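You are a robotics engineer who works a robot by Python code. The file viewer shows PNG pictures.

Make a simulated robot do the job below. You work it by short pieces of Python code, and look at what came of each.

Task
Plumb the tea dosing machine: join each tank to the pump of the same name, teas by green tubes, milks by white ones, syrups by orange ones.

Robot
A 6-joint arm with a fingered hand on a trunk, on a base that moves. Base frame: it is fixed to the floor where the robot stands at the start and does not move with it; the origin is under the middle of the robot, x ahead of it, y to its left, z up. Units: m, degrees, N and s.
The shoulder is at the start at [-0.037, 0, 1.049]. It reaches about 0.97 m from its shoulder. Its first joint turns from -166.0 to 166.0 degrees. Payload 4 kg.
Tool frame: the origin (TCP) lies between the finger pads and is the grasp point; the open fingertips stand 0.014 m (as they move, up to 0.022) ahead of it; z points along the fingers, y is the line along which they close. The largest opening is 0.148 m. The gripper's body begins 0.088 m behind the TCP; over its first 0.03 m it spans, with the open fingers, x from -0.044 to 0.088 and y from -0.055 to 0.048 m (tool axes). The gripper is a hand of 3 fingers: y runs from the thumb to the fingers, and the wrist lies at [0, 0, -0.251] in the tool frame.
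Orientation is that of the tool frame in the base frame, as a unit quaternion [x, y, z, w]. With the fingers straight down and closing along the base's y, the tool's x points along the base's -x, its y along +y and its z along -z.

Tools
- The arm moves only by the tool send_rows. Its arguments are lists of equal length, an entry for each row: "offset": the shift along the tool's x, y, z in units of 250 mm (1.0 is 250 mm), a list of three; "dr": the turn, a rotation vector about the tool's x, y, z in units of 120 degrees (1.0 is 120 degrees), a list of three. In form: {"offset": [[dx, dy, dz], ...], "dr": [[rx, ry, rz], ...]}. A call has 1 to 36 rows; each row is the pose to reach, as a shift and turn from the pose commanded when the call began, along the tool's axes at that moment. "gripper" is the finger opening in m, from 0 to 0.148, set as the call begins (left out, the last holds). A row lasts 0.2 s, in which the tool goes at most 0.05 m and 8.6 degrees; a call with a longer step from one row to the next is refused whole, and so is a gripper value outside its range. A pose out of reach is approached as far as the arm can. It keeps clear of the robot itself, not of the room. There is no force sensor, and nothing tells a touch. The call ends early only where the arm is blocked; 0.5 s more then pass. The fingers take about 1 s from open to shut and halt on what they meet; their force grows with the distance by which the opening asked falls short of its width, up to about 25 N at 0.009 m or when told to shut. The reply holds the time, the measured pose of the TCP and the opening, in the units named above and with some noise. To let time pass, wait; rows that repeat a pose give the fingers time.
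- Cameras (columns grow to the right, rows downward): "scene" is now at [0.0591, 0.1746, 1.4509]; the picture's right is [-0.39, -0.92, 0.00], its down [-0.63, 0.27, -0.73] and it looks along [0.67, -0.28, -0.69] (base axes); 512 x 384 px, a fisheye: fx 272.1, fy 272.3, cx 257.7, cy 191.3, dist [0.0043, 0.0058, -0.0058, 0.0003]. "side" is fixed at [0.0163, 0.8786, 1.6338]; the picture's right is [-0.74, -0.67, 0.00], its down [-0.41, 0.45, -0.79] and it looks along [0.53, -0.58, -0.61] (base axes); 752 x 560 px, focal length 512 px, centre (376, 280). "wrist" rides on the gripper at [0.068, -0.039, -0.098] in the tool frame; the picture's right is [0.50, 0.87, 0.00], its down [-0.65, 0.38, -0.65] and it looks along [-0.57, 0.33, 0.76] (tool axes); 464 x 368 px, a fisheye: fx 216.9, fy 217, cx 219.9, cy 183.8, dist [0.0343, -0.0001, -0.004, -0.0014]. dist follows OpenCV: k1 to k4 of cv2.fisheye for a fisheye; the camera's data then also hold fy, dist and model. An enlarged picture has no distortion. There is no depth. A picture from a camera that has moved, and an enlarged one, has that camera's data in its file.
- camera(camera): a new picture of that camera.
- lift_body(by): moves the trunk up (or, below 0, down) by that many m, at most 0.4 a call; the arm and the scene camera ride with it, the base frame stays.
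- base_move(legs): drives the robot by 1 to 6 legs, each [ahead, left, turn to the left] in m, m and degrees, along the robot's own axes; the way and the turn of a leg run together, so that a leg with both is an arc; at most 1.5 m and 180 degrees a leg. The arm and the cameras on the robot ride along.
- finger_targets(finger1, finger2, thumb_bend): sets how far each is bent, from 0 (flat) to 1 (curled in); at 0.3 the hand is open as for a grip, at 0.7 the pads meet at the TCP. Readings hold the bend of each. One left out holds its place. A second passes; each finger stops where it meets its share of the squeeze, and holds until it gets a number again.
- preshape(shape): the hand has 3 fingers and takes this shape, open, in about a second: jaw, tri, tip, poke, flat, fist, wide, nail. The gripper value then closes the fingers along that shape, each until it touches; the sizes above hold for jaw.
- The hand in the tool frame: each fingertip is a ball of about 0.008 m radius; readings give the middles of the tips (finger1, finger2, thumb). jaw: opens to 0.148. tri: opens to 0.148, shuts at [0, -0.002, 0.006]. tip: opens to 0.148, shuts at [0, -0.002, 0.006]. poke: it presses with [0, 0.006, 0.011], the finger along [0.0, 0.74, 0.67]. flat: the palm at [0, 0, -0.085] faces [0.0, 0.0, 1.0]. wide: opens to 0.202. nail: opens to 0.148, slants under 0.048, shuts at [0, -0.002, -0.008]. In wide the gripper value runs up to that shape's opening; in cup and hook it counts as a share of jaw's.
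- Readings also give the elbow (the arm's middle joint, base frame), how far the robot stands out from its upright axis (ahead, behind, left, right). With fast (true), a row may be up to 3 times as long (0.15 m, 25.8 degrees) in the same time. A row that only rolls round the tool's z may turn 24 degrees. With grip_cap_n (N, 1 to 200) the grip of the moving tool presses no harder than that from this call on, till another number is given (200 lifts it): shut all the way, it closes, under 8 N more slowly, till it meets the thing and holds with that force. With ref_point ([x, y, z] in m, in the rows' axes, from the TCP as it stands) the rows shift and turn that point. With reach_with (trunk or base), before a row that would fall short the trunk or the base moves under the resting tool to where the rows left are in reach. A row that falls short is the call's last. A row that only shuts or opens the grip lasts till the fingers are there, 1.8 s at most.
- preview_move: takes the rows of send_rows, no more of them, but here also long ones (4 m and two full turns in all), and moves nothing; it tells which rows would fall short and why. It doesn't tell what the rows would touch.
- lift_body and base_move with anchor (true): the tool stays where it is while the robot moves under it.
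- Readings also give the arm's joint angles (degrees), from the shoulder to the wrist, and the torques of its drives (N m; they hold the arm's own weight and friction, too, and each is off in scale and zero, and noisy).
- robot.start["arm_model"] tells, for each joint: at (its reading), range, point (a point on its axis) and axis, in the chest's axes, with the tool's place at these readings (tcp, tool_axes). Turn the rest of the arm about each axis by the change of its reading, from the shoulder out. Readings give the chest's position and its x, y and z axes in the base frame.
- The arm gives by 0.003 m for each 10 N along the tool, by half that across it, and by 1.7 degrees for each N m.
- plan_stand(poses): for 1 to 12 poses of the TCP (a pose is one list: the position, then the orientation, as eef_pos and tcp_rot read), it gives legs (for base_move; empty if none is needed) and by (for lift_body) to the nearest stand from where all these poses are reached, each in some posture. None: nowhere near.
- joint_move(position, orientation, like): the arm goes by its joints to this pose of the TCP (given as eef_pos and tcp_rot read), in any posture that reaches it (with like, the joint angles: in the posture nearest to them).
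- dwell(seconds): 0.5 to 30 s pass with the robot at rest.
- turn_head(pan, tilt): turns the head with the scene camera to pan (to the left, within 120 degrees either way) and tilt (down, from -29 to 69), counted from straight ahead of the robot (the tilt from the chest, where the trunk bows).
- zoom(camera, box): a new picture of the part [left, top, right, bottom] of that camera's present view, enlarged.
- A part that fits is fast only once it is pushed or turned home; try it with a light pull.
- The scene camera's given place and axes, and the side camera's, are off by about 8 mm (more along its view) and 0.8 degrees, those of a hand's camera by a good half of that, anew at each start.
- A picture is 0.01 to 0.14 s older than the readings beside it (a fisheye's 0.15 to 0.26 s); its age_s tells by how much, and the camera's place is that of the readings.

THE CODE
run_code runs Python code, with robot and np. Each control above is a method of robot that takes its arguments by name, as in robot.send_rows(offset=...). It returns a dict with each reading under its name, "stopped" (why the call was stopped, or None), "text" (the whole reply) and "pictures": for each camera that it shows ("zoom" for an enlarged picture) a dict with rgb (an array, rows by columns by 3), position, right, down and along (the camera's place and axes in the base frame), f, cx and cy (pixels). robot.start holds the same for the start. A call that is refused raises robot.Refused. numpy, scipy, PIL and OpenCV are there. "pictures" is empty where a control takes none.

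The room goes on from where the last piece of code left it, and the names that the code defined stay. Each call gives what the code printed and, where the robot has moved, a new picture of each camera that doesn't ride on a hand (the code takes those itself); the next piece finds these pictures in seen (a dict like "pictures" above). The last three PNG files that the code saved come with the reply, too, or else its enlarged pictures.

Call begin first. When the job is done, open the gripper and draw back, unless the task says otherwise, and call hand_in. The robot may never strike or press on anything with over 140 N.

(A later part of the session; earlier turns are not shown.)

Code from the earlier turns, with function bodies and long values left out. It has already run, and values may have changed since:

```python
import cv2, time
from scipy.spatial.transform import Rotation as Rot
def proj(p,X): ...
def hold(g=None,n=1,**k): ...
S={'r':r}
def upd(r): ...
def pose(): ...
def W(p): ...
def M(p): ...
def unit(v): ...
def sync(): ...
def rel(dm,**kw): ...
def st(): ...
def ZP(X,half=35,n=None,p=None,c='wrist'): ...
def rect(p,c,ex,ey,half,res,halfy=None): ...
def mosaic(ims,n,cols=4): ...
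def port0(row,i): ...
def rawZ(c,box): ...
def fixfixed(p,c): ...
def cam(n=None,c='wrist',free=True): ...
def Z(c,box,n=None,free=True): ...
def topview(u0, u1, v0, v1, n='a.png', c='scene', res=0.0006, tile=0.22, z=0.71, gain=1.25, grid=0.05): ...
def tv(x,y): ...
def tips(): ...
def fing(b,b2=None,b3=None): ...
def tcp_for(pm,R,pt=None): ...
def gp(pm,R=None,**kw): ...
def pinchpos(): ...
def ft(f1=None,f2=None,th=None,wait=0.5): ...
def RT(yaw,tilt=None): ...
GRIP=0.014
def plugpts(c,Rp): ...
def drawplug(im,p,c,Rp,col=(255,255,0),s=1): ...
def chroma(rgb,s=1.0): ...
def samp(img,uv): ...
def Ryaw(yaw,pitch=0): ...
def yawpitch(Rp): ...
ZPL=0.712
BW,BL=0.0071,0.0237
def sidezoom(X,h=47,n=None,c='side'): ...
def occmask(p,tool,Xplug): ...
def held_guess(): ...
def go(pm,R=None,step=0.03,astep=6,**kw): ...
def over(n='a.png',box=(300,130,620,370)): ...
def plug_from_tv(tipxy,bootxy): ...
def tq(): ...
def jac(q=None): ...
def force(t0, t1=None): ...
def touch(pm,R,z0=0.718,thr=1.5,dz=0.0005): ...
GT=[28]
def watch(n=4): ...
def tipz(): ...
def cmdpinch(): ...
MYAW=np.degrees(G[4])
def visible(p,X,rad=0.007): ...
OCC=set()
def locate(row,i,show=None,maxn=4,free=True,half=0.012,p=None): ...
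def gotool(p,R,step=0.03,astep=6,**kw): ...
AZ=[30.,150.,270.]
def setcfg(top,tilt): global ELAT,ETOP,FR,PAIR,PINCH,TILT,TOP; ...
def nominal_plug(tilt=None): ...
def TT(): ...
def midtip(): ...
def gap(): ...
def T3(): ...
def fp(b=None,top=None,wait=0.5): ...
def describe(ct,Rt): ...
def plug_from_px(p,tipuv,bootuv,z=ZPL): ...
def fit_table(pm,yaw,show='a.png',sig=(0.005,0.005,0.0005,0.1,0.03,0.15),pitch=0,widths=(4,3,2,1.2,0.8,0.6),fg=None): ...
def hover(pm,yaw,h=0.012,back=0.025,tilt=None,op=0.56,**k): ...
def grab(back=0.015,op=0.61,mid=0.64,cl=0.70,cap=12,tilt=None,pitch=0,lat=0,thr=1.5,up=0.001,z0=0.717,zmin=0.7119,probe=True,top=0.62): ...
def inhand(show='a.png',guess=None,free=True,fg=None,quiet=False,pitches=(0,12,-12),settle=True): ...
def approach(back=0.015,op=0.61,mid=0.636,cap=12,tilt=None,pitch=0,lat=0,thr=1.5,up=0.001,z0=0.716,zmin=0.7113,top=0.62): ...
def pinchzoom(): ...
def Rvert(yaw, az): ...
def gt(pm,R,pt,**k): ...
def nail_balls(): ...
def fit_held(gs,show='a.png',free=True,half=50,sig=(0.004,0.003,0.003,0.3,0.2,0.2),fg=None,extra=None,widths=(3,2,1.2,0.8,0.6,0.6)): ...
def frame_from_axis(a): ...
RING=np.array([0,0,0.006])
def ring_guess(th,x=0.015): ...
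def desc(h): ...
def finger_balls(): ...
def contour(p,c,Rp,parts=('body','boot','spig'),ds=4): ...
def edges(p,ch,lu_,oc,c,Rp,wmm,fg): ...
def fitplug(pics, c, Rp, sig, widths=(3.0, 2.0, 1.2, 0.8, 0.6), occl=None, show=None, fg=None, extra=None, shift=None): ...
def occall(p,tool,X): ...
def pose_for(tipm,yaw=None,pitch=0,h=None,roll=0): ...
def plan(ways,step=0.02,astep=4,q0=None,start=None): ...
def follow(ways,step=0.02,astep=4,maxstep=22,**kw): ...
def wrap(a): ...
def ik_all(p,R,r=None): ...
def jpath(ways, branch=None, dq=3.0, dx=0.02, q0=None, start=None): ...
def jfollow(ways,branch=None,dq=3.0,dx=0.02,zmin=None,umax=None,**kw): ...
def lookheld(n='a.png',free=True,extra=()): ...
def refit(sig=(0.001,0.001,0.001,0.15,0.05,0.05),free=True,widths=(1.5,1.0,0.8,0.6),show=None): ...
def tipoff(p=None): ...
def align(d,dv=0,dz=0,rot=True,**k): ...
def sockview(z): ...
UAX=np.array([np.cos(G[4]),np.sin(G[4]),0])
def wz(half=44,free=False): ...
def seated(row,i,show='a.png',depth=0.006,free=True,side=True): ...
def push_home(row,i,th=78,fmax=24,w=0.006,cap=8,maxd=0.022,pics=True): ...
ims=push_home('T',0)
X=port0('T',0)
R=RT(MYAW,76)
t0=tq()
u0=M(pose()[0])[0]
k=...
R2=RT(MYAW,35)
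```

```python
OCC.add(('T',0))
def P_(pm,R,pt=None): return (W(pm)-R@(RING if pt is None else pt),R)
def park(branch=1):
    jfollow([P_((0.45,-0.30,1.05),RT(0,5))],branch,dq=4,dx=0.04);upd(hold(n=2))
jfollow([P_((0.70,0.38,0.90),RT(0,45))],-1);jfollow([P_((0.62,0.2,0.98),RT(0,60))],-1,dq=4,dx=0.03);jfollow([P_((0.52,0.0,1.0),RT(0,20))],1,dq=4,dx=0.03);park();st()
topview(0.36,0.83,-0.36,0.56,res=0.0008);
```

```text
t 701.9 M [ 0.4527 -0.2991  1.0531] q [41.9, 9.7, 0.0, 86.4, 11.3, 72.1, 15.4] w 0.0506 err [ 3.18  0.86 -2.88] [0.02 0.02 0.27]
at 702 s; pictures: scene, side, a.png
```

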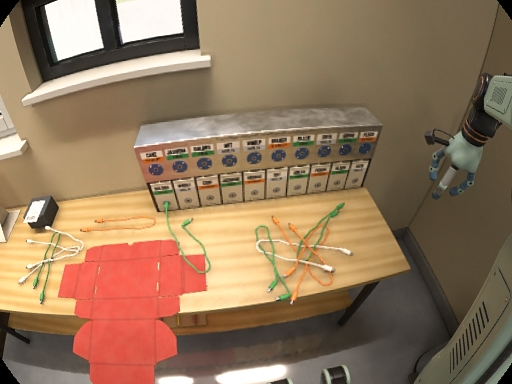

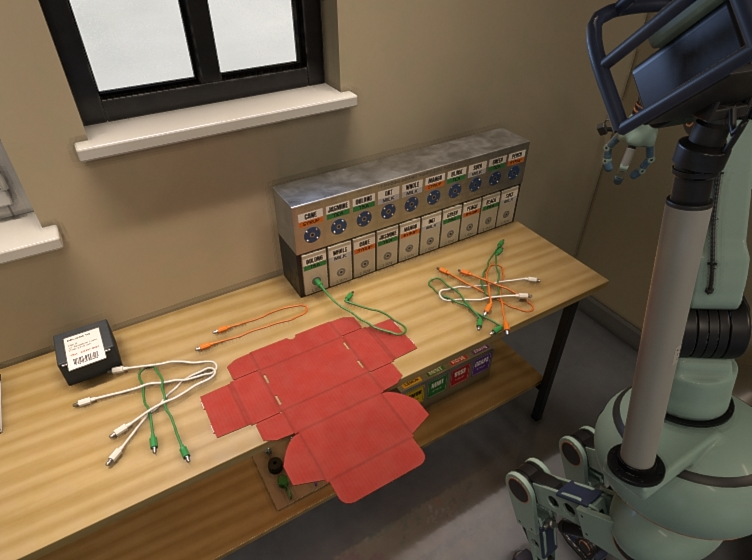

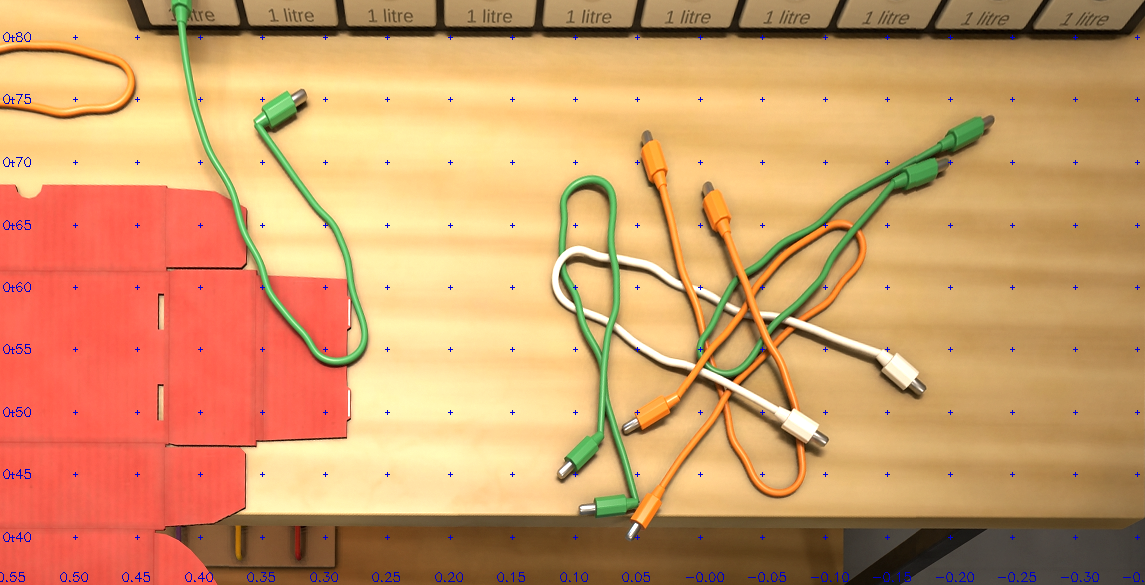

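```python
r=upd(robot.lift_body(by=0.15));sync();print(r['trunk travel left (down, up)'],M(r['chest position']))
NP=np.array([0,-0.004,-0.0082])
def nail_hover(pm,yaw,az=0,h=0.045,sig=(0.005,0.005,0.001,0.3,0.08,0.15),show='a.png',pitch=0,via=0.12):
    R=Rvert(yaw,az);pm=np.array(pm,float)
    if S['r']['shape']!='nail': upd(robot.preshape(shape='nail'))
    upd(hold(0.046,n=1));ways=[P_(pm+[0,0,via],R,NP)] if via else []
    jfollow(ways+[P_(pm+[0,0,h],R,NP)],1,dq=4,dx=0.03);upd(hold(n=2));p=cam();z=ZP(W(pm),42,None,p);best=None;m=occall(z,z['tool'],W(pm))
    for rl in(0,22):
        Rp=Ryaw(yaw,pitch)@Rot.from_euler('x',rl,degrees=True).as_matrix();o=fitplug([z],W(pm)+GRIP*Rp[:,0],Rp,sig,widths=(4,3,2,1.2,0.8,0.6),occl=[m])
        if best is None or o[2]['inl']>best[0][2]['inl']+8: best=(o,S['ims'])
    (c,Rp,info),ims=best;S['tp']=(c,Rp);S['info']=info;S['az']=az;S['p']=p;mid=M(c-BL/2*Rp[:,0]);print('plug',mid,np.round(yawpitch(Rp),1),info)
    im,to=rect(p,W(mid),W((0,-1,0)),W((-1,0,0)),0.085,0.085/232);R=Rvert(yawpitch(Rp)[0],az);c0=W(mid)-R@NP
    for a in AZ:
        e=R@[np.cos(np.radians(a)),np.sin(np.radians(a)),0];q=[M(c0+e*r_)-mid for r_ in(0.026,0.046)];q=[(int(232-v[1]*232/0.085),int(232-v[0]*232/0.085)) for v in q]
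        for x in q: cv2.circle(im,x,int(0.008*232/0.085),(255,0,0),1,cv2.LINE_AA)
    S['ims']=ims+[im]
    if show: mosaic(S['ims'],show)
    return c,Rp
def nail_grab(az=None,cap=8,op=0.036,lift=0.03,shift=0.0,zmin=0.7098,z0=0.716):
    c,Rp=S['tp'];az=S['az'] if az is None else az;mid=M(c-(BL/2+shift)*Rp[:,0]);R=Rvert(yawpitch(Rp)[0],az);pm=mid.copy();pm[2]=max(mid[2],0.712)+0.022
    upd(hold(op,n=1,grip_cap_n=cap));gt(pm,R,NP,step=0.015,astep=6);upd(hold(n=1));t0=tq();log=[]
    z0=max(z0,mid[2]+0.003);zmin=max(zmin,mid[2]-0.006)
    for z in list(np.arange(pm[2]-0.006,z0,-0.004))+list(np.arange(z0,zmin-1e-5,-0.0008)):
        pm[2]=z;gt(pm,R,NP);upd(hold(n=1));F=force(t0);log.append((round(float(z),4),round(float(F[2]),1)))
        if F[2]>1.5: break
    upd(hold(0.0,n=1));upd(hold(n=2));w0=S['r']['width'];rel((0,0,lift),step=0.008);upd(hold(n=2));print(log[-2:],'width',w0,S['r']['width'],T3())
    S['az']=az;S['ims']=[ZP(pose()[0],56)['rgb']];return S['r']['width']
pm,yaw=plug_from_tv((560,477),(599,436));print(pm,yaw)
nail_hover(pm,yaw);
```

```text
[-0.309, 0.008] [0.0282 0.0016 1.1625]
[0.4681 0.0933 0.712 ] 136.43209618416466
plug [0.4632 0.0946 0.7118] [135.5   3.9] {'x': [2.3, 2.5, -0.3, -10.0, -3.8, -1.3], 'inl': 155, 'n': 164, 'mad': 0.058}
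at 714 s; pictures: scene, side, a.png
```

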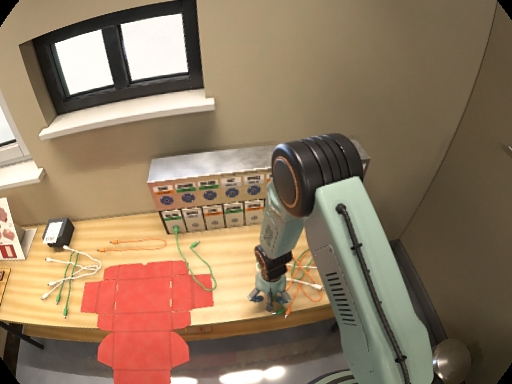

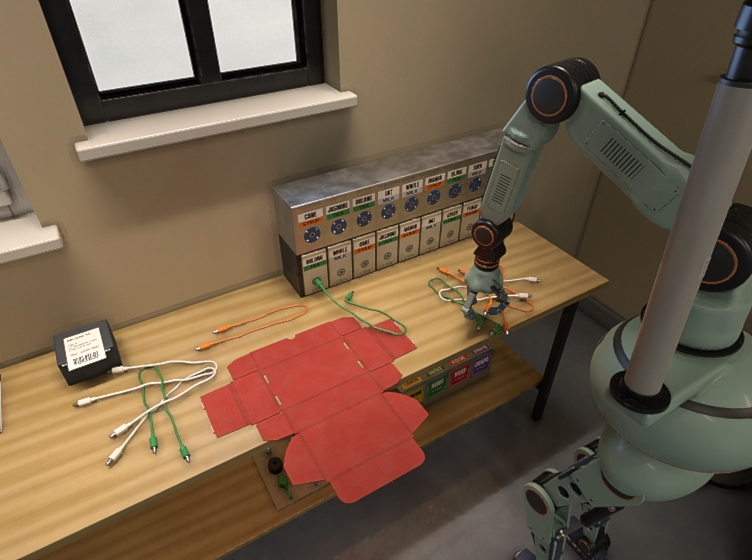

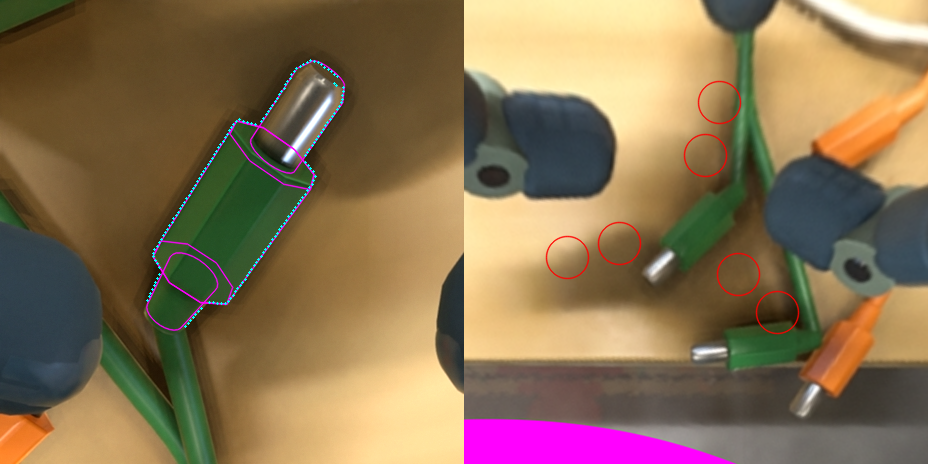

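```python
def sv(box=(340,190,580,369),s=0.7): 
    return cv2.resize(Z('side',box)['rgb'],None,fx=s,fy=s,interpolation=cv2.INTER_AREA)
w=nail_grab();ims=[]
if w>0.012:
    for pm,y in [((0.54,0.15,0.88),135),((0.62,0.18,1.02),120),((0.63,0.19,1.13),100)]:
        gt(pm,Rvert(y,0),NP,step=0.015);upd(hold(n=2));print(S['r']['width']);ims.append(sv())
mosaic(ims or S['ims'],'a.png',3)
```

```text
[(0.712, 0.5), (0.7112, 3.0)] width 0.0126 0.0109 [[-4.8, -8.3, -8.7], [-7.6, 12.9, -9.3], [10.5, -0.4, -8.5]]
at 729 s; pictures: scene, side, a.png
```

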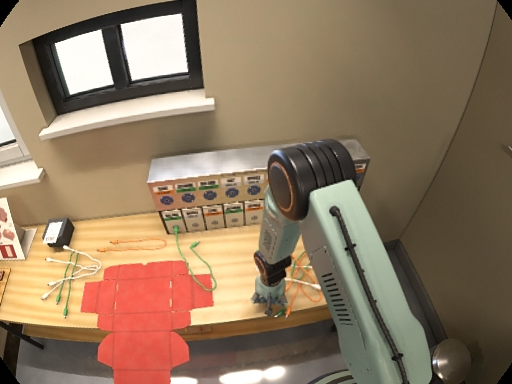

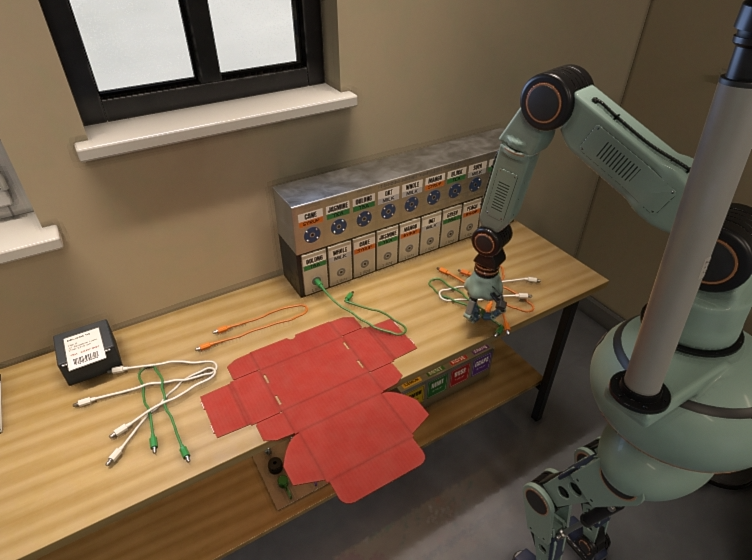

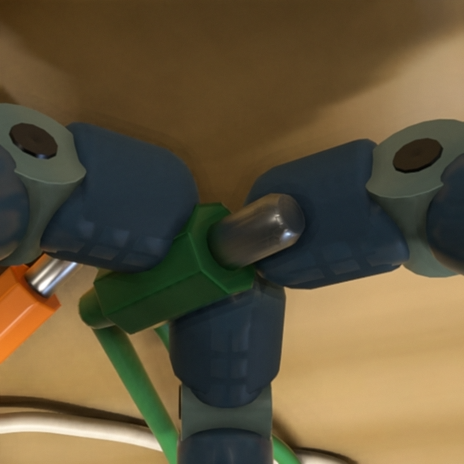

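```python
ims=[]
for pm,y in [((0.53,0.13,0.84),135),((0.61,0.17,1.00),120),((0.63,0.19,1.12),100)]:
    gt(pm,Rvert(y,0),NP,step=0.015);upd(hold(n=2));print(S['r']['width']);ims.append(sv())
    if S['r']['width']<0.006: break
mosaic(ims,'a.png',3)
```

```text
0.0109
0.0109
0.0108
at 738 s; pictures: scene, side, a.png
```

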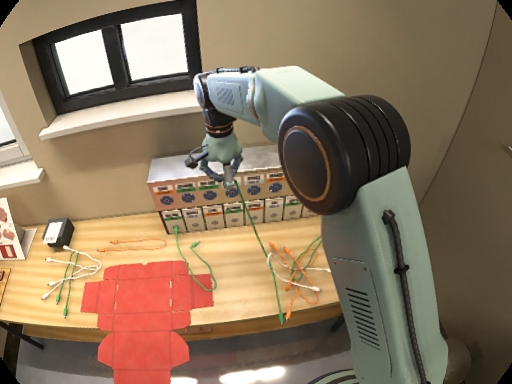

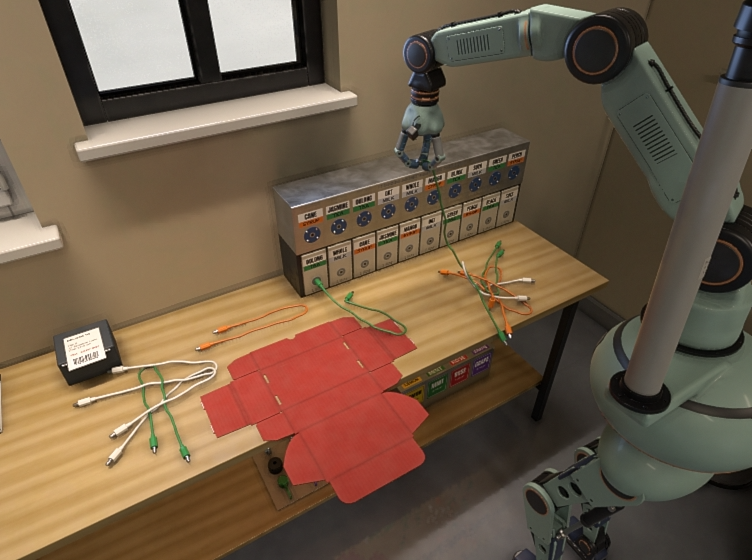

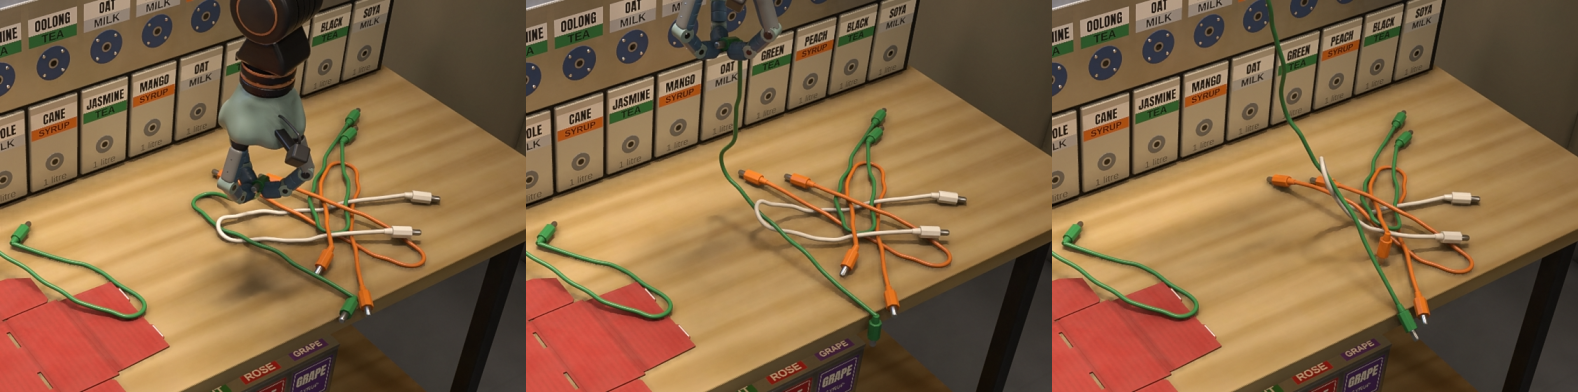

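```python
ims=[]
for pm,y in [((0.62,0.18,1.17),100),((0.62,0.18,1.22),100),((0.60,0.19,1.27),100)]:
    gt(pm,Rvert(y,0),NP,step=0.008);upd(hold(n=3));print(S['r']['width']);ims.append(sv())
    if S['r']['width']<0.006: break
mosaic(ims,'a.png',3)
```

```text
0.0106
0.0108
0.0105
at 746 s; pictures: scene, side, a.png
```

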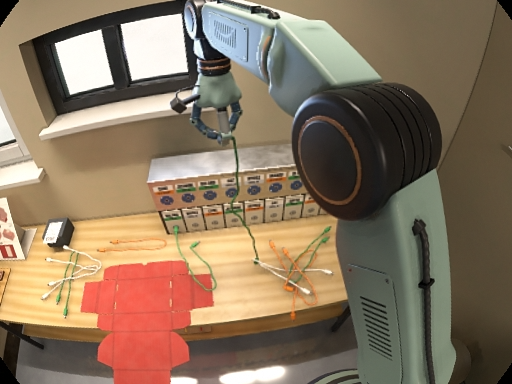

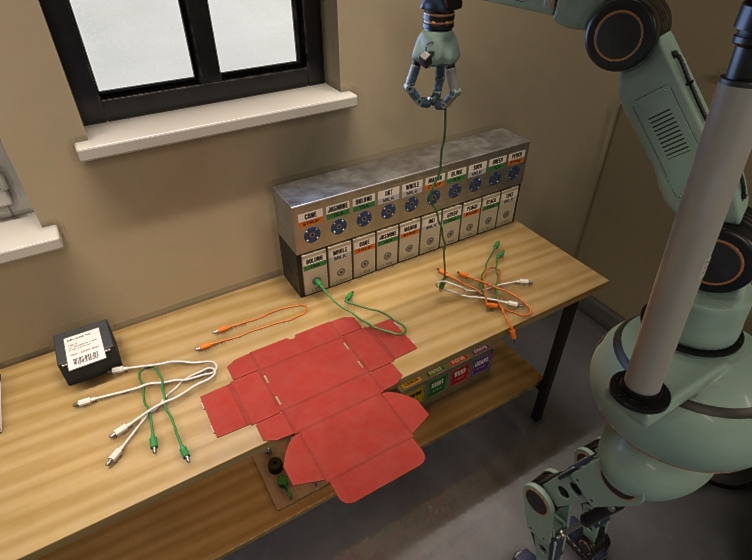

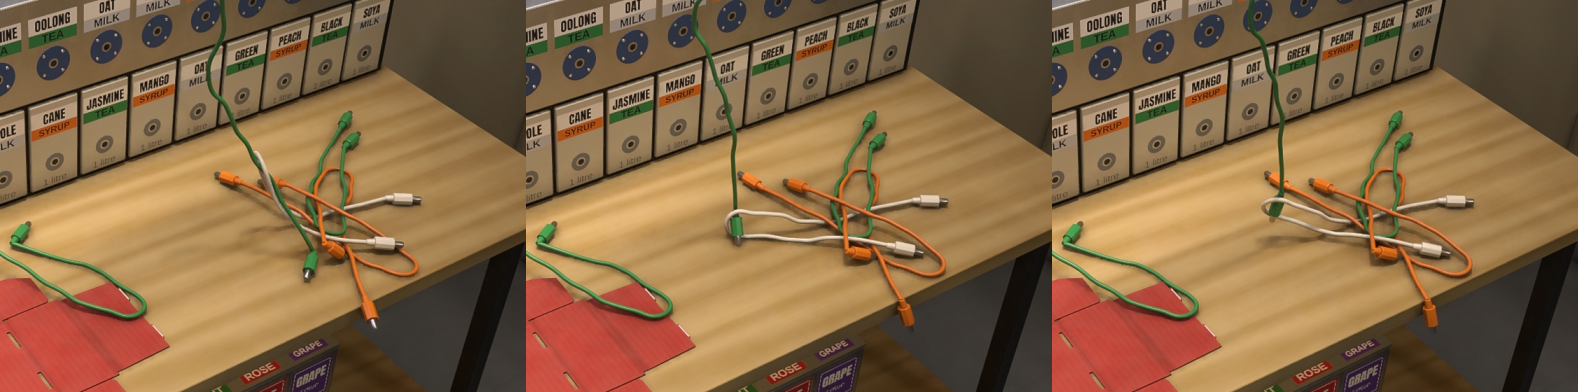

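```python
ims=[]
for pm,y in [((0.58,0.17,1.315),100)]:
    gt(pm,Rvert(y,0),NP,step=0.008);upd(hold(n=4));print(S['r']['width']);ims.append(sv(s=1))
mosaic(ims,'a.png',3)
```

```text
0.0105
at 749 s; pictures: scene, side, a.png
```

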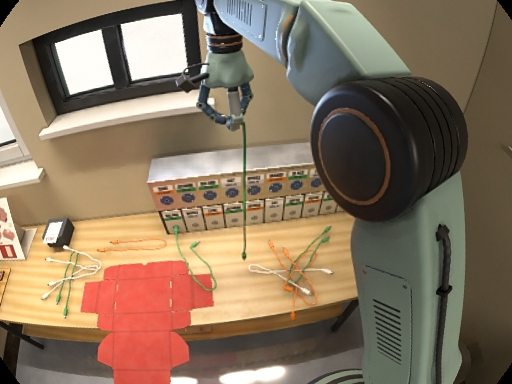

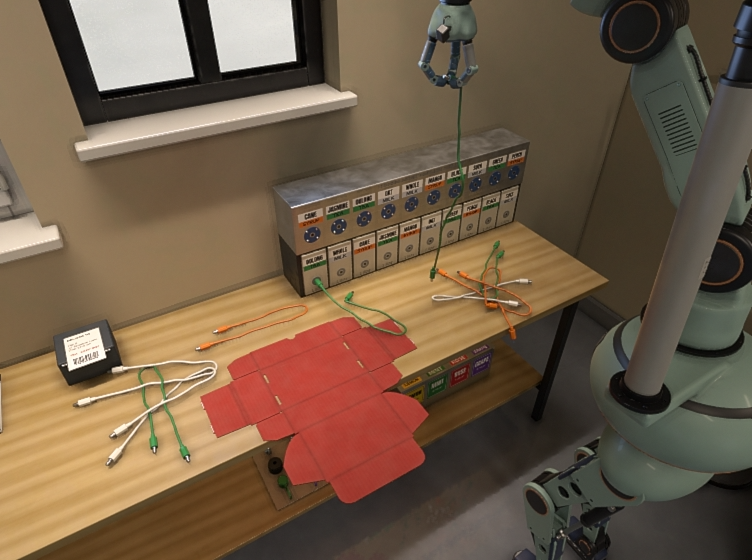

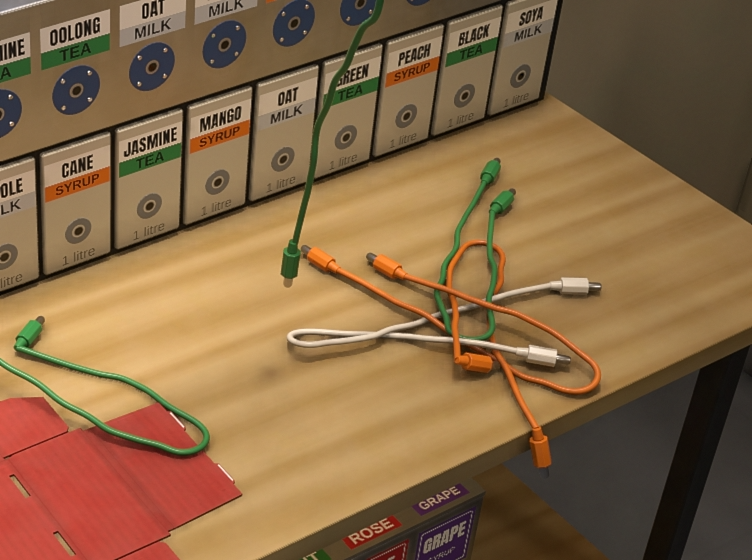

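```python
def V(pm,y,az=None): return P_(pm,Rvert(y,S['az'] if az is None else az),NP)
jfollow([V((0.60,0.23,1.30),80),V((0.64,0.245,1.24),70),V((0.55,0.23,1.10),50),V((0.47,0.19,0.96),30),V((0.55,0.17,0.82),25),V((0.66,0.17,0.745),25)],1,dq=3,dx=0.018)
gt((0.68,0.17,0.7145),Rvert(25,0),NP,step=0.006);upd(hold(n=2));upd(hold(0.024,n=2));upd(hold(0.042,n=3));rel((0,0,0.05),step=0.012);upd(hold(n=2))
p=cam('a.png');park();topview(0.36,0.83,-0.30,0.45,res=0.0008,n='b.png');
```

```text
at 776 s; pictures: scene, side, a.png, b.png
```

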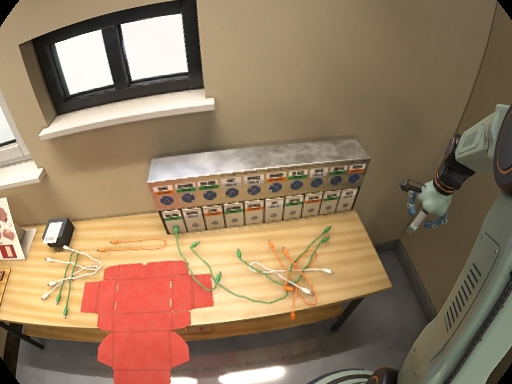

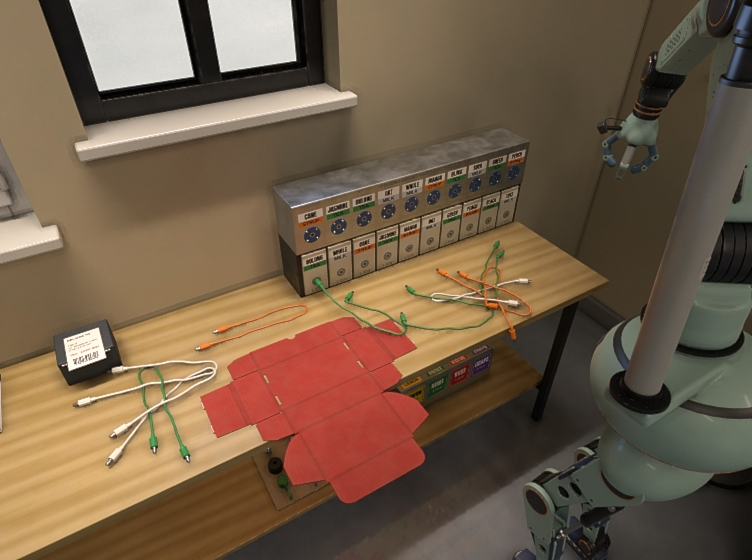

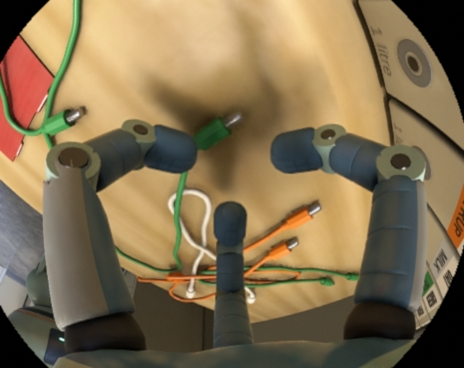

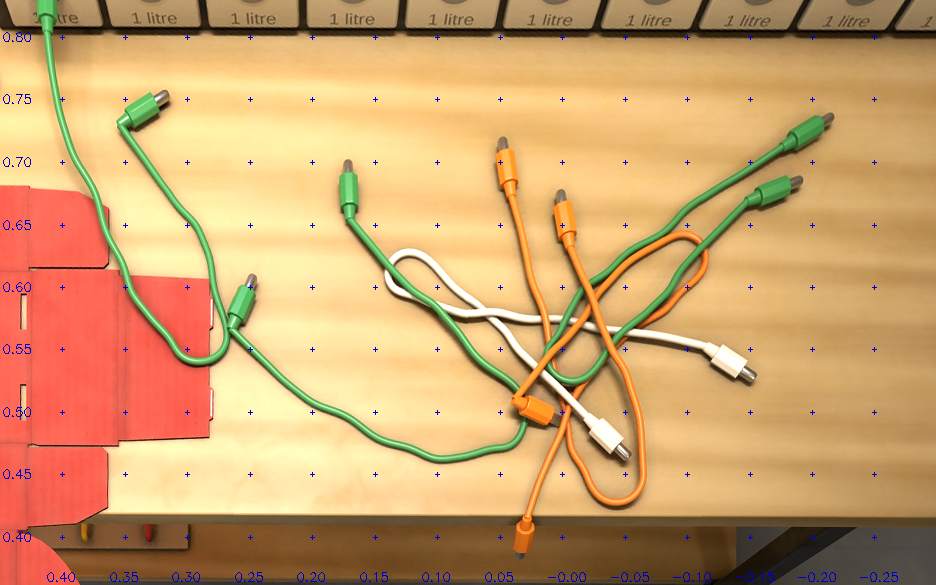

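```python
PAIRPT=-0.0085*ETOP+RING
def tilt_hover(pm,yaw,th=56,branch=None,h=0.03,back=0.028,sig=(0.005,0.005,0.0008,0.3,0.06,0.15),show='a.png',via=True):
    R=RT(yaw,th);pm=np.array(pm,float);d=M(Ryaw(yaw)[:,0])
    if S['r']['shape']!='jaw': upd(robot.preshape(shape='jaw'))
    upd(hold(0.05,n=1));jfollow(([P_(pm+[0,0,0.11]-back*d,R,PAIRPT)] if via else [])+[P_(pm+[0,0,h]-back*d*0.3,R,PAIRPT)],branch,dq=3.5,dx=0.025,zmin=0.712);upd(hold(n=2))
    return fit_here(pm,yaw,sig=sig,show=show)
def fit_here(pm,yaw,pitch=0,sig=(0.005,0.005,0.0008,0.3,0.06,0.15),show='a.png',widths=(4,3,2,1.2,0.8,0.6)):
    p=cam();z=ZP(W(pm),44,None,p);best=None;m=occall(z,z['tool'],W(pm))
    for rl in(0,22):
        Rp=Ryaw(yaw,pitch)@Rot.from_euler('x',rl,degrees=True).as_matrix();o=fitplug([z],W(pm)+GRIP*Rp[:,0],Rp,sig,widths=widths,occl=[m])
        if best is None or o[2]['inl']>best[0][2]['inl']+8: best=(o,S['ims'])
    (c,Rp,info),S['ims']=best;S['tp']=(c,Rp);S['info']=info;S['p']=p;print('plug',M(c-GRIP*Rp[:,0]),np.round(yawpitch(Rp),1),info)
    if show: mosaic(S['ims'],show)
    return c,Rp
def tilt_grab(th=56,x=0.018,op=0.023,w=0.002,cap=8,up=0.0,z0=0.716,zmin=0.7095,thr=1.5):
    c,Rp=S['tp'];yaw=yawpitch(Rp)[0];R=RT(yaw,th);pm=M(c-x*Rp[:,0]);GT[0]=th;pm[2]=0.728
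    upd(hold(op+0.006,n=1,grip_cap_n=cap));gt(pm,R,PAIRPT,step=0.008,astep=4);pm[2]=z0+0.002;gt(pm,R,PAIRPT,step=0.004);upd(hold(op,n=2));t0=tq();log=[]
    for z in np.arange(z0,zmin-1e-5,-0.0007):
        pm[2]=z;gt(pm,R,PAIRPT);upd(hold(n=1));F=force(t0);log.append((round(float(z),4),round(float(F[2]),1)))
        if F[2]>thr: break
    if up: pm[2]+=up;gt(pm,R,PAIRPT)
    upd(hold(w,n=1));upd(hold(n=2));print(log[-3:],'shut',force(t0).round(1),S['r']['width'],T3(),gap())
def ringfit(ths=(55,65,75),show='a.png',x=0.015,sig=(0.003,0.0015,0.0015,0.3,0.12,0.08)):
    upd(hold(n=2));gs=[]
    for t in ths:
        Rn=nominal_plug(t)[1];gs.append((TT()[PAIR].mean(0)+(x+0.003)*Rn[:,0]+0.0*Rn[:,2],Rn))
    def ex(ct,Rt):
        a=Rt[:,0];l=unit(np.cross(np.cross(a,ELAT),a));return [(TT()[PAIR].mean(0)-ct)@l/0.0006]
    h=fit_held(gs,show,half=42,sig=sig,extra=ex);S['h']=h;print(desc(h),S['info'],S['r']['width']);return h
pm,yaw=plug_from_tv((348,160),(350,218));print(pm,yaw)
jfollow([P_((0.58,0.0,0.98),RT(0,30))],1,dq=4,dx=0.04)
tilt_hover(pm,yaw,branch=-1);ims=S['ims'];st()
if S['info']['inl']>60:
    tilt_grab();ims.append(wz()['rgb'])
    rel((0,0,0.008),step=0.003);rel((0,0,0.02),step=0.01);ringfit();ims+=S['ims']
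mosaic(ims,'a.png')
```

```text
[0.6743 0.1706 0.712 ] 1.9749340108819646
Traceback (most recent call last):
  File "code80", line 32, in <module>
    jfollow([P_((0.58,0.0,0.98),RT(0,30))],1,dq=4,dx=0.04)
    ~~~~~~~^^^^^^^^^^^^^^^^^^^^^^^^^^^^^^^^^^^^^^^^^^^^^^^
  File "code64", line 29, in jfollow
    path,Q=jpath(ways,branch,dq,dx);P=np.array([M(p+R@[0,0,0.035]) for p,R in path])
           ~~~~~^^^^^^^^^^^^^^^^^^^
  File "code64", line 21, in jpath
    if not sols: raise RuntimeError('no IK for way %d at %s: %s'%(k,M(p),ik_all(p,R)))
                 ^^^^^^^^^^^^^^^^^^^^^^^^^^^^^^^^^^^^^^^^^^^^^^^^^^^^^^^^^^^^^^^^^^^^^
RuntimeError: no IK for way 0 at [ 0.577  -0.      0.9852]: [array([ -0.0509,  19.8456,   0.    , 126.522 ,   0.4064,  -1.1713,  59.6076])]
at 776 s; pictures: none, as the robot has not moved
```

```python
jfollow([P_((0.58,0.0,0.98),RT(0,35))],None,dq=4,dx=0.04)
tilt_hover(pm,yaw,branch=-1);ims=S['ims'];st()
if S['info']['inl']>60:
    tilt_grab();S['h']=ring_guess(56);ims.append(wz()['rgb'])
    rel((0,0,0.008),step=0.003);rel((0,0,0.02),step=0.01);ringfit();ims+=S['ims']
mosaic(ims,'a.png')
```

```text
plug [0.6709 0.1717 0.7119] [ 0.5 -3.1] {'x': [-3.3, 1.2, -0.1, -0.5, 3.1, -1.4], 'inl': 106, 'n': 128, 'mad': 0.082}
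t 786.7 M [0.669  0.1696 0.7531] q [-21.2, 68.3, 0.0, 102.7, 21.6, -52.2, 56.1] w 0.0492 err [ 3.3  -0.76  0.7 ] [-0.05  0.22 -0.21]
[(0.7146, 0.1), (0.7139, 0.6), (0.7132, 1.5)] shut [-0.5 -0.2  1. ] 0.0124 [[-6.1, -13.0, 5.0], [-7.7, 14.1, 5.3], [5.1, 0.6, 3.7]] 27.1
eff tilt 63.5 side 1.5 tip [ 3.7  1.  32.9] fingers [[-15.2, -13.6, 2.7], [-16.1, 13.1, 2.2], [-11.7, 0.3, 14.2]] {'x': [-2.3, 0.3, -2.4, 2.4, -1.4, 1.5], 'inl': 84, 'n': 89, 'mad': 0.056} 0.011
at 799 s; pictures: scene, side, a.png
```

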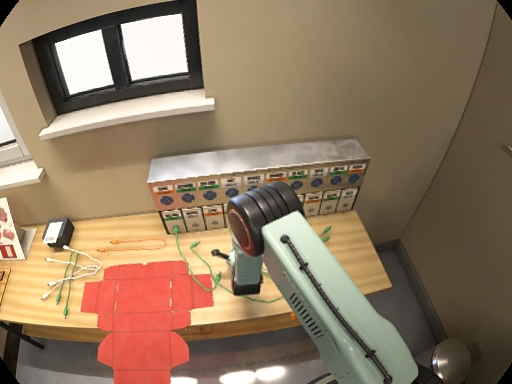

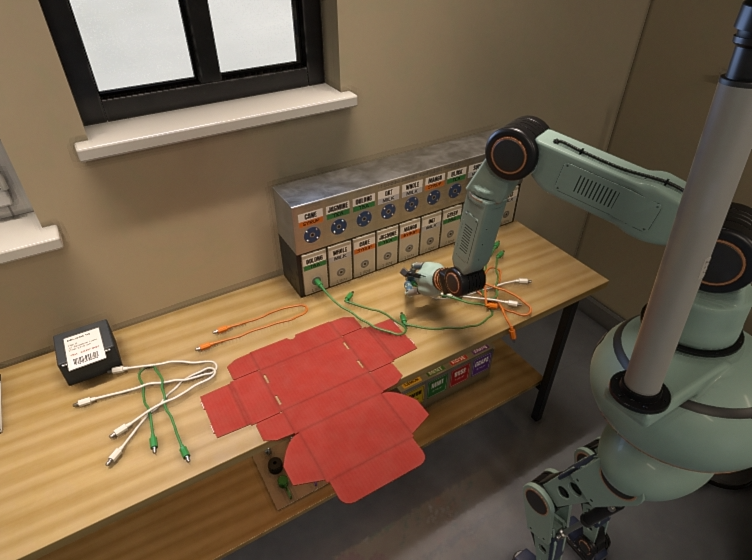

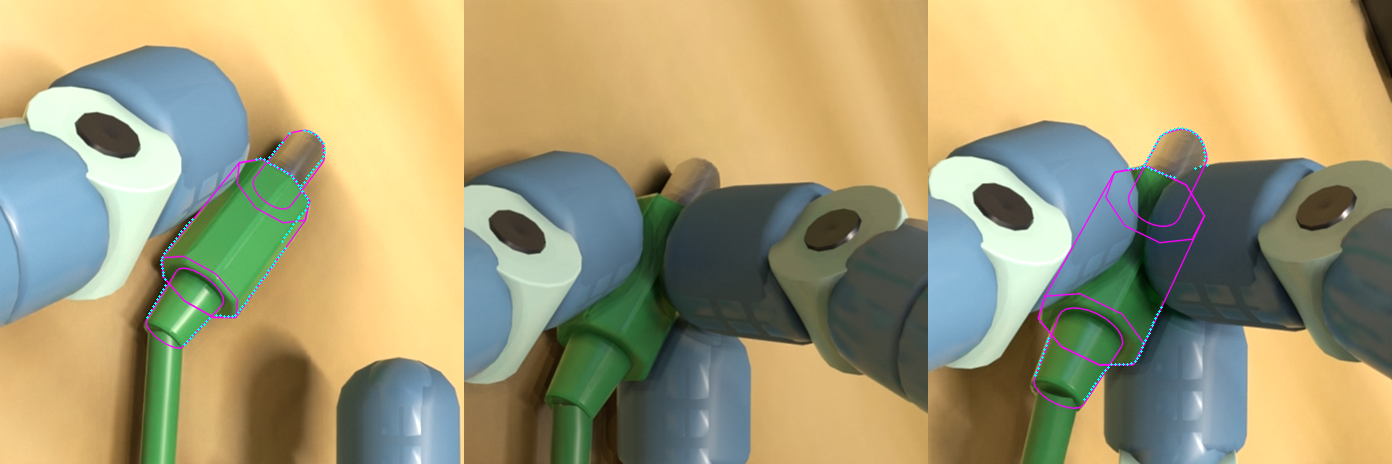

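```python
def resync(a=0.4,force_=False):
    pc,Rc=S['cmd']
    if not force_ and 'rs' in S and np.linalg.norm(S['rs']-pc)<0.012: return
    p,R=pose();S['cmd']=(pc+a*(p-pc),Rot.from_rotvec(a*Rot.from_matrix(R@Rc.T).as_rotvec()).as_matrix()@Rc);S['rs']=S['cmd'][0].copy()
def settle(n=2): upd(hold(n=n));resync()
def refit(sig=(0.0012,0.0012,0.0012,0.15,0.06,0.06),free=True,widths=(2.0,1.4,1.0,0.7,0.6),show=None):
    p=cam(free=free);pp,RR=p['tool'];ct,Rt=S['h'];uv=proj(p,pp+RR@(ct-0.006*Rt[:,0]));z=Z('wrist',[uv[0]-52,uv[1]-41,uv[0]+52,uv[1]+41],free=free);pp,RR=z['tool']
    m=occall(z,(pp,RR),pp+RR@(ct-0.016*Rt[:,0]));mid=pp+RR@TT()[PAIR].mean(0);el=RR@ELAT
    def ex(c,Rp):
        a=Rp[:,0];return [(mid-c)@unit(np.cross(np.cross(a,el),a))/0.0007]
    c,Rp,info=fitplug([z],pp+RR@ct,RR@Rt,sig,occl=[m],widths=widths,show=show,extra=ex);S['h']=(RR.T@(c-pp),RR.T@Rp);S['z']=z;S['p']=p;S['info']=info
    print('refit',desc(S['h']),info['inl'],info['n'],info['mad'],gap());return S['h']
def to_socket(row,i,ways=(),branch=-1):
    X=port0(row,i);jfollow(list(ways)+[pose_for(X-UAX*0.035+[0,0,0.004]),pose_for(X-UAX*0.022)],branch,dq=2.5,dx=0.014,zmin=0.72,umax=0.80);settle(3);st()
    refit();ims=S['ims'];locate(row,i,None,p=S['p'],maxn=2);S['goff']=S['off']*0+S.get('goff',0)
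    align(0.011);settle(2);refit();n=locate(row,i,None,p=S['p'],maxn=2);print('tipoff',(tipoff()*1000).round(1));ims=ims+[sockview(S['z'])];S['ims']=ims;mosaic(ims,'a.png')
resync(0.8,True);to_socket('T',3,[pose_for((0.73,0.17,0.765))])
```

```text
t 801.8 M [0.7521 0.1693 0.765 ] q [-19.8, 73.9, 0.0, 86.8, 26.2, -51.0, 51.3] w 0.0109 err [0.89 0.37 0.69] [ 0.08 -0.16 -0.13]
refit eff tilt 63.9 side 1.9 tip [ 3.9  0.5 32.7] fingers [[-16.0, -12.1, 2.4], [-15.9, 12.7, 2.1], [-11.7, -0.1, 14.1]] 81 90 0.06 24.8
sockets ['T3'] off [ 0.3  0.6 -0.1] res 0.0
refit eff tilt 63.6 side 2.0 tip [ 4.1  0.5 32.5] fingers [[-15.9, -12.1, 2.3], [-15.8, 12.7, 1.9], [-11.5, -0.1, 13.9]] 82 91 0.075 24.8
sockets ['T3', 'T2'] off [-0.1  1.1  0.3] res 0.2
tipoff [-10.7  -0.6   0.2]
at 803 s; pictures: scene, side, a.png
```

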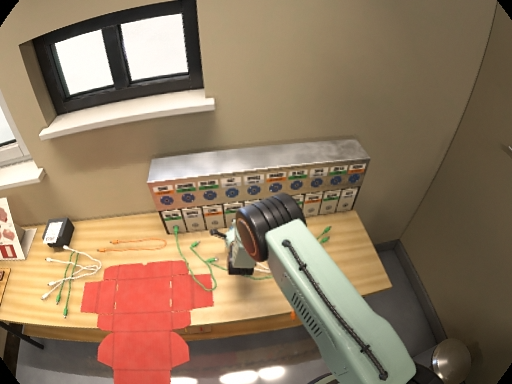

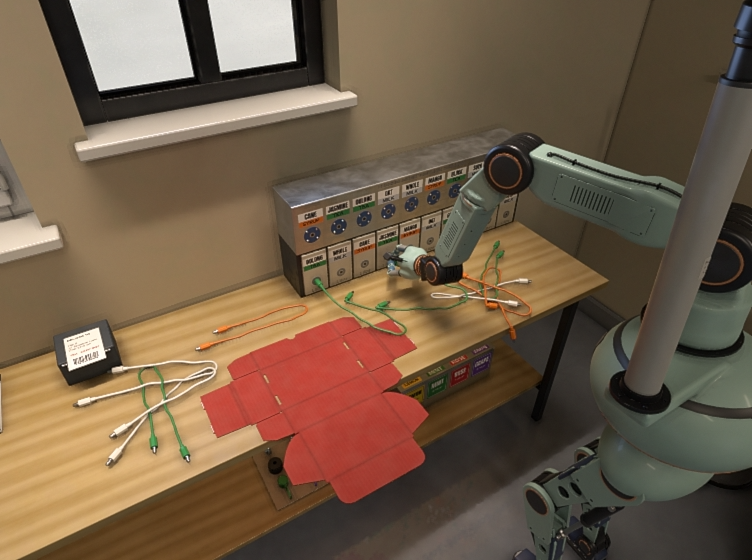

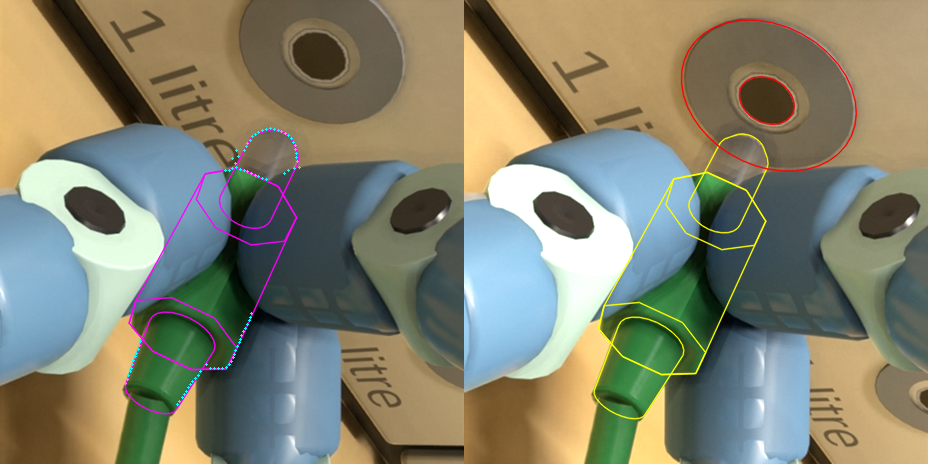

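```python
def small(ims,n='a.png',s=348,cols=4,g=1.4): mosaic([cv2.resize(np.clip(i*g,0,255).astype(np.uint8),(s,s),interpolation=cv2.INTER_AREA) for i in ims],n,cols)
def adv(d,n=1):
    rel(UAX*d,step=0.002);upd(hold(n=n));S['tot']+=d;F=force(S['t0']);S['log'].append((round(S['tot']*1000),round(float((M(pose()[0])-S['u0'])@UAX)*1000,1),round(float(F[0]),1),round(float(F[1]),1),round(float(F[2]),1)));return F
def begin_push(): upd(hold(n=1));S['t0']=tq();S['u0']=M(pose()[0]);S['tot']=0;S['log']=[]
align(0.003,rot=False);begin_push();ims=[wz()['rgb']]
while S['tot']<0.013:
    F=adv(0.002)
    if F[0]<-4.5: break
ims.append(wz()['rgb']);print(S['log'],T3())
upd(hold(0.0,n=3,grip_cap_n=20));print(force(S['t0']).round(1),T3(),S['r']['width']);ims.append(wz()['rgb']);S['log']=[]
for k in range(5):
    F=adv(0.002);ims.append(wz()['rgb'])
print(S['log'],T3());small(ims)
```

```text
[(2, 1.4, -0.7, -0.3, 0.4), (4, 2.8, 0.2, 0.2, -0.1), (6, 4.8, -2.9, -0.8, 1.9), (8, 6.5, -3.7, -0.7, 1.1), (10, 7.7, -6.3, -1.1, 1.7)] [[-6.0, -11.4, 5.0], [-7.8, 13.3, 4.8], [3.1, -0.1, 4.0]]
[-1.3 -0.2  0.8] [[-5.6, -9.9, 5.5], [-6.0, 9.4, 6.0], [4.3, 0.1, 5.3]] 0.0029
[(12, 10.7, -1.6, -0.0, 1.1), (14, 12.9, -1.3, 0.0, 0.9), (16, 14.6, -1.3, 0.0, 0.8), (18, 18.2, -1.8, -0.2, 0.9), (20, 19.6, -3.1, 0.5, 0.8)] [[-3.4, -5.9, 7.3], [-3.7, 6.0, 6.3], [5.5, -0.6, 5.7]]
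at 814 s; pictures: scene, side, a.png
```

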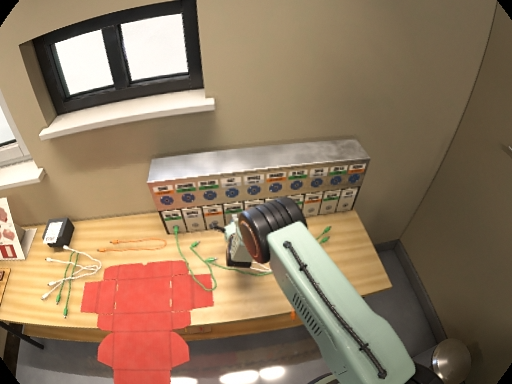

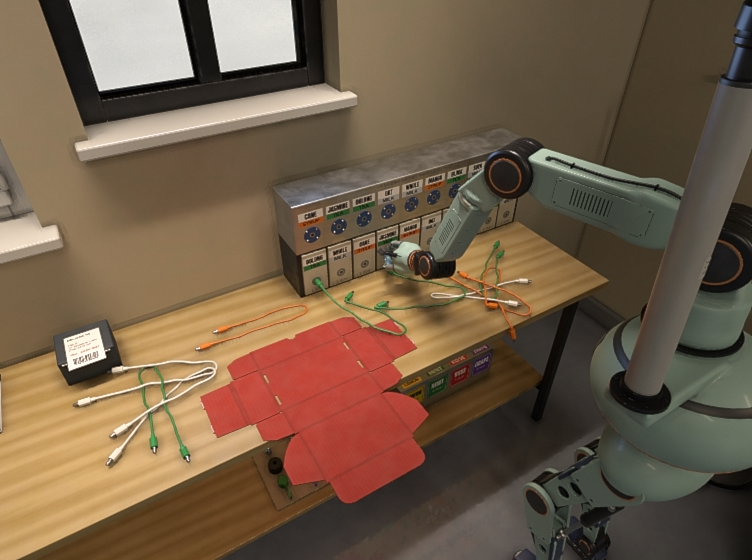

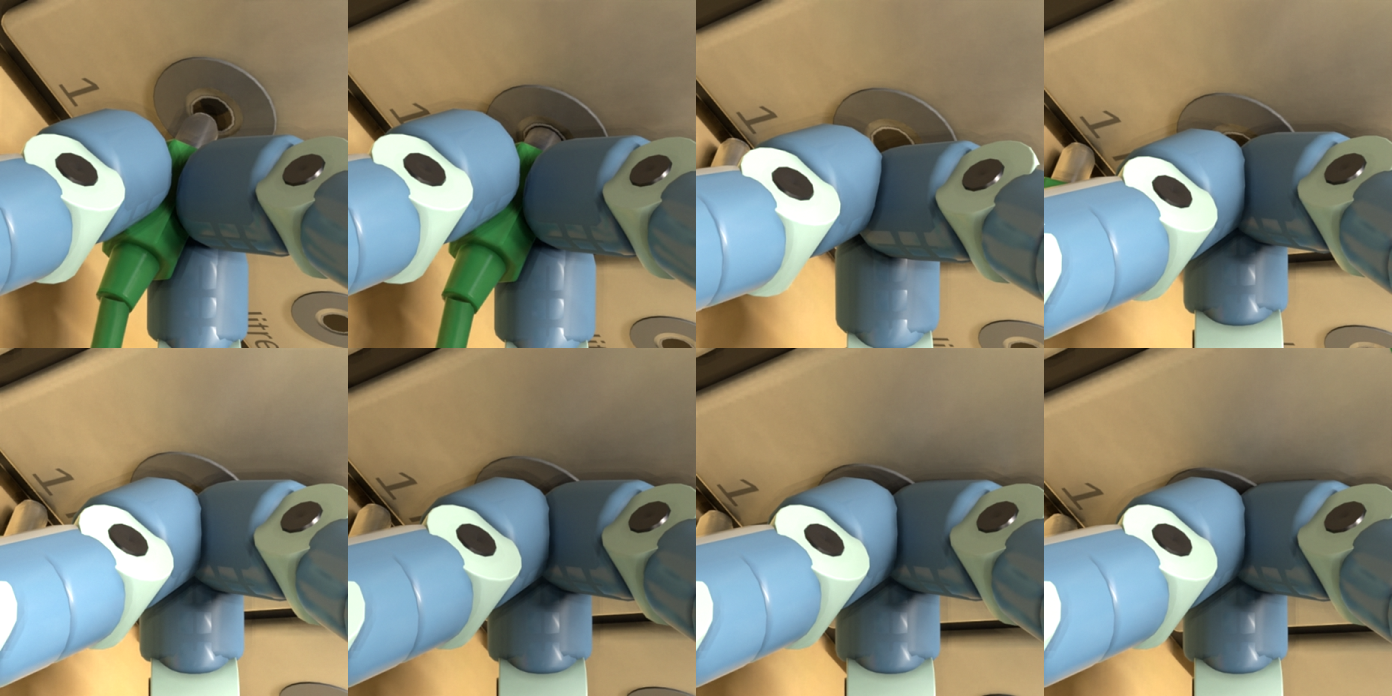

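```python
rel(-UAX*0.04,step=0.008);upd(hold(0.05,n=2,grip_cap_n=8));rel((-0.01,0,-0.005));settle();p=cam('a.png');print(S['r']['width'])
im,to=rect(p,W((0.76,0.169,ZPL)),W((0,-1,0)),W((-1,0,0)),0.06,0.0003);mosaic([p['rgb'],im],'a.png')
```

```text
0.0481
at 818 s; pictures: scene, side, a.png
```

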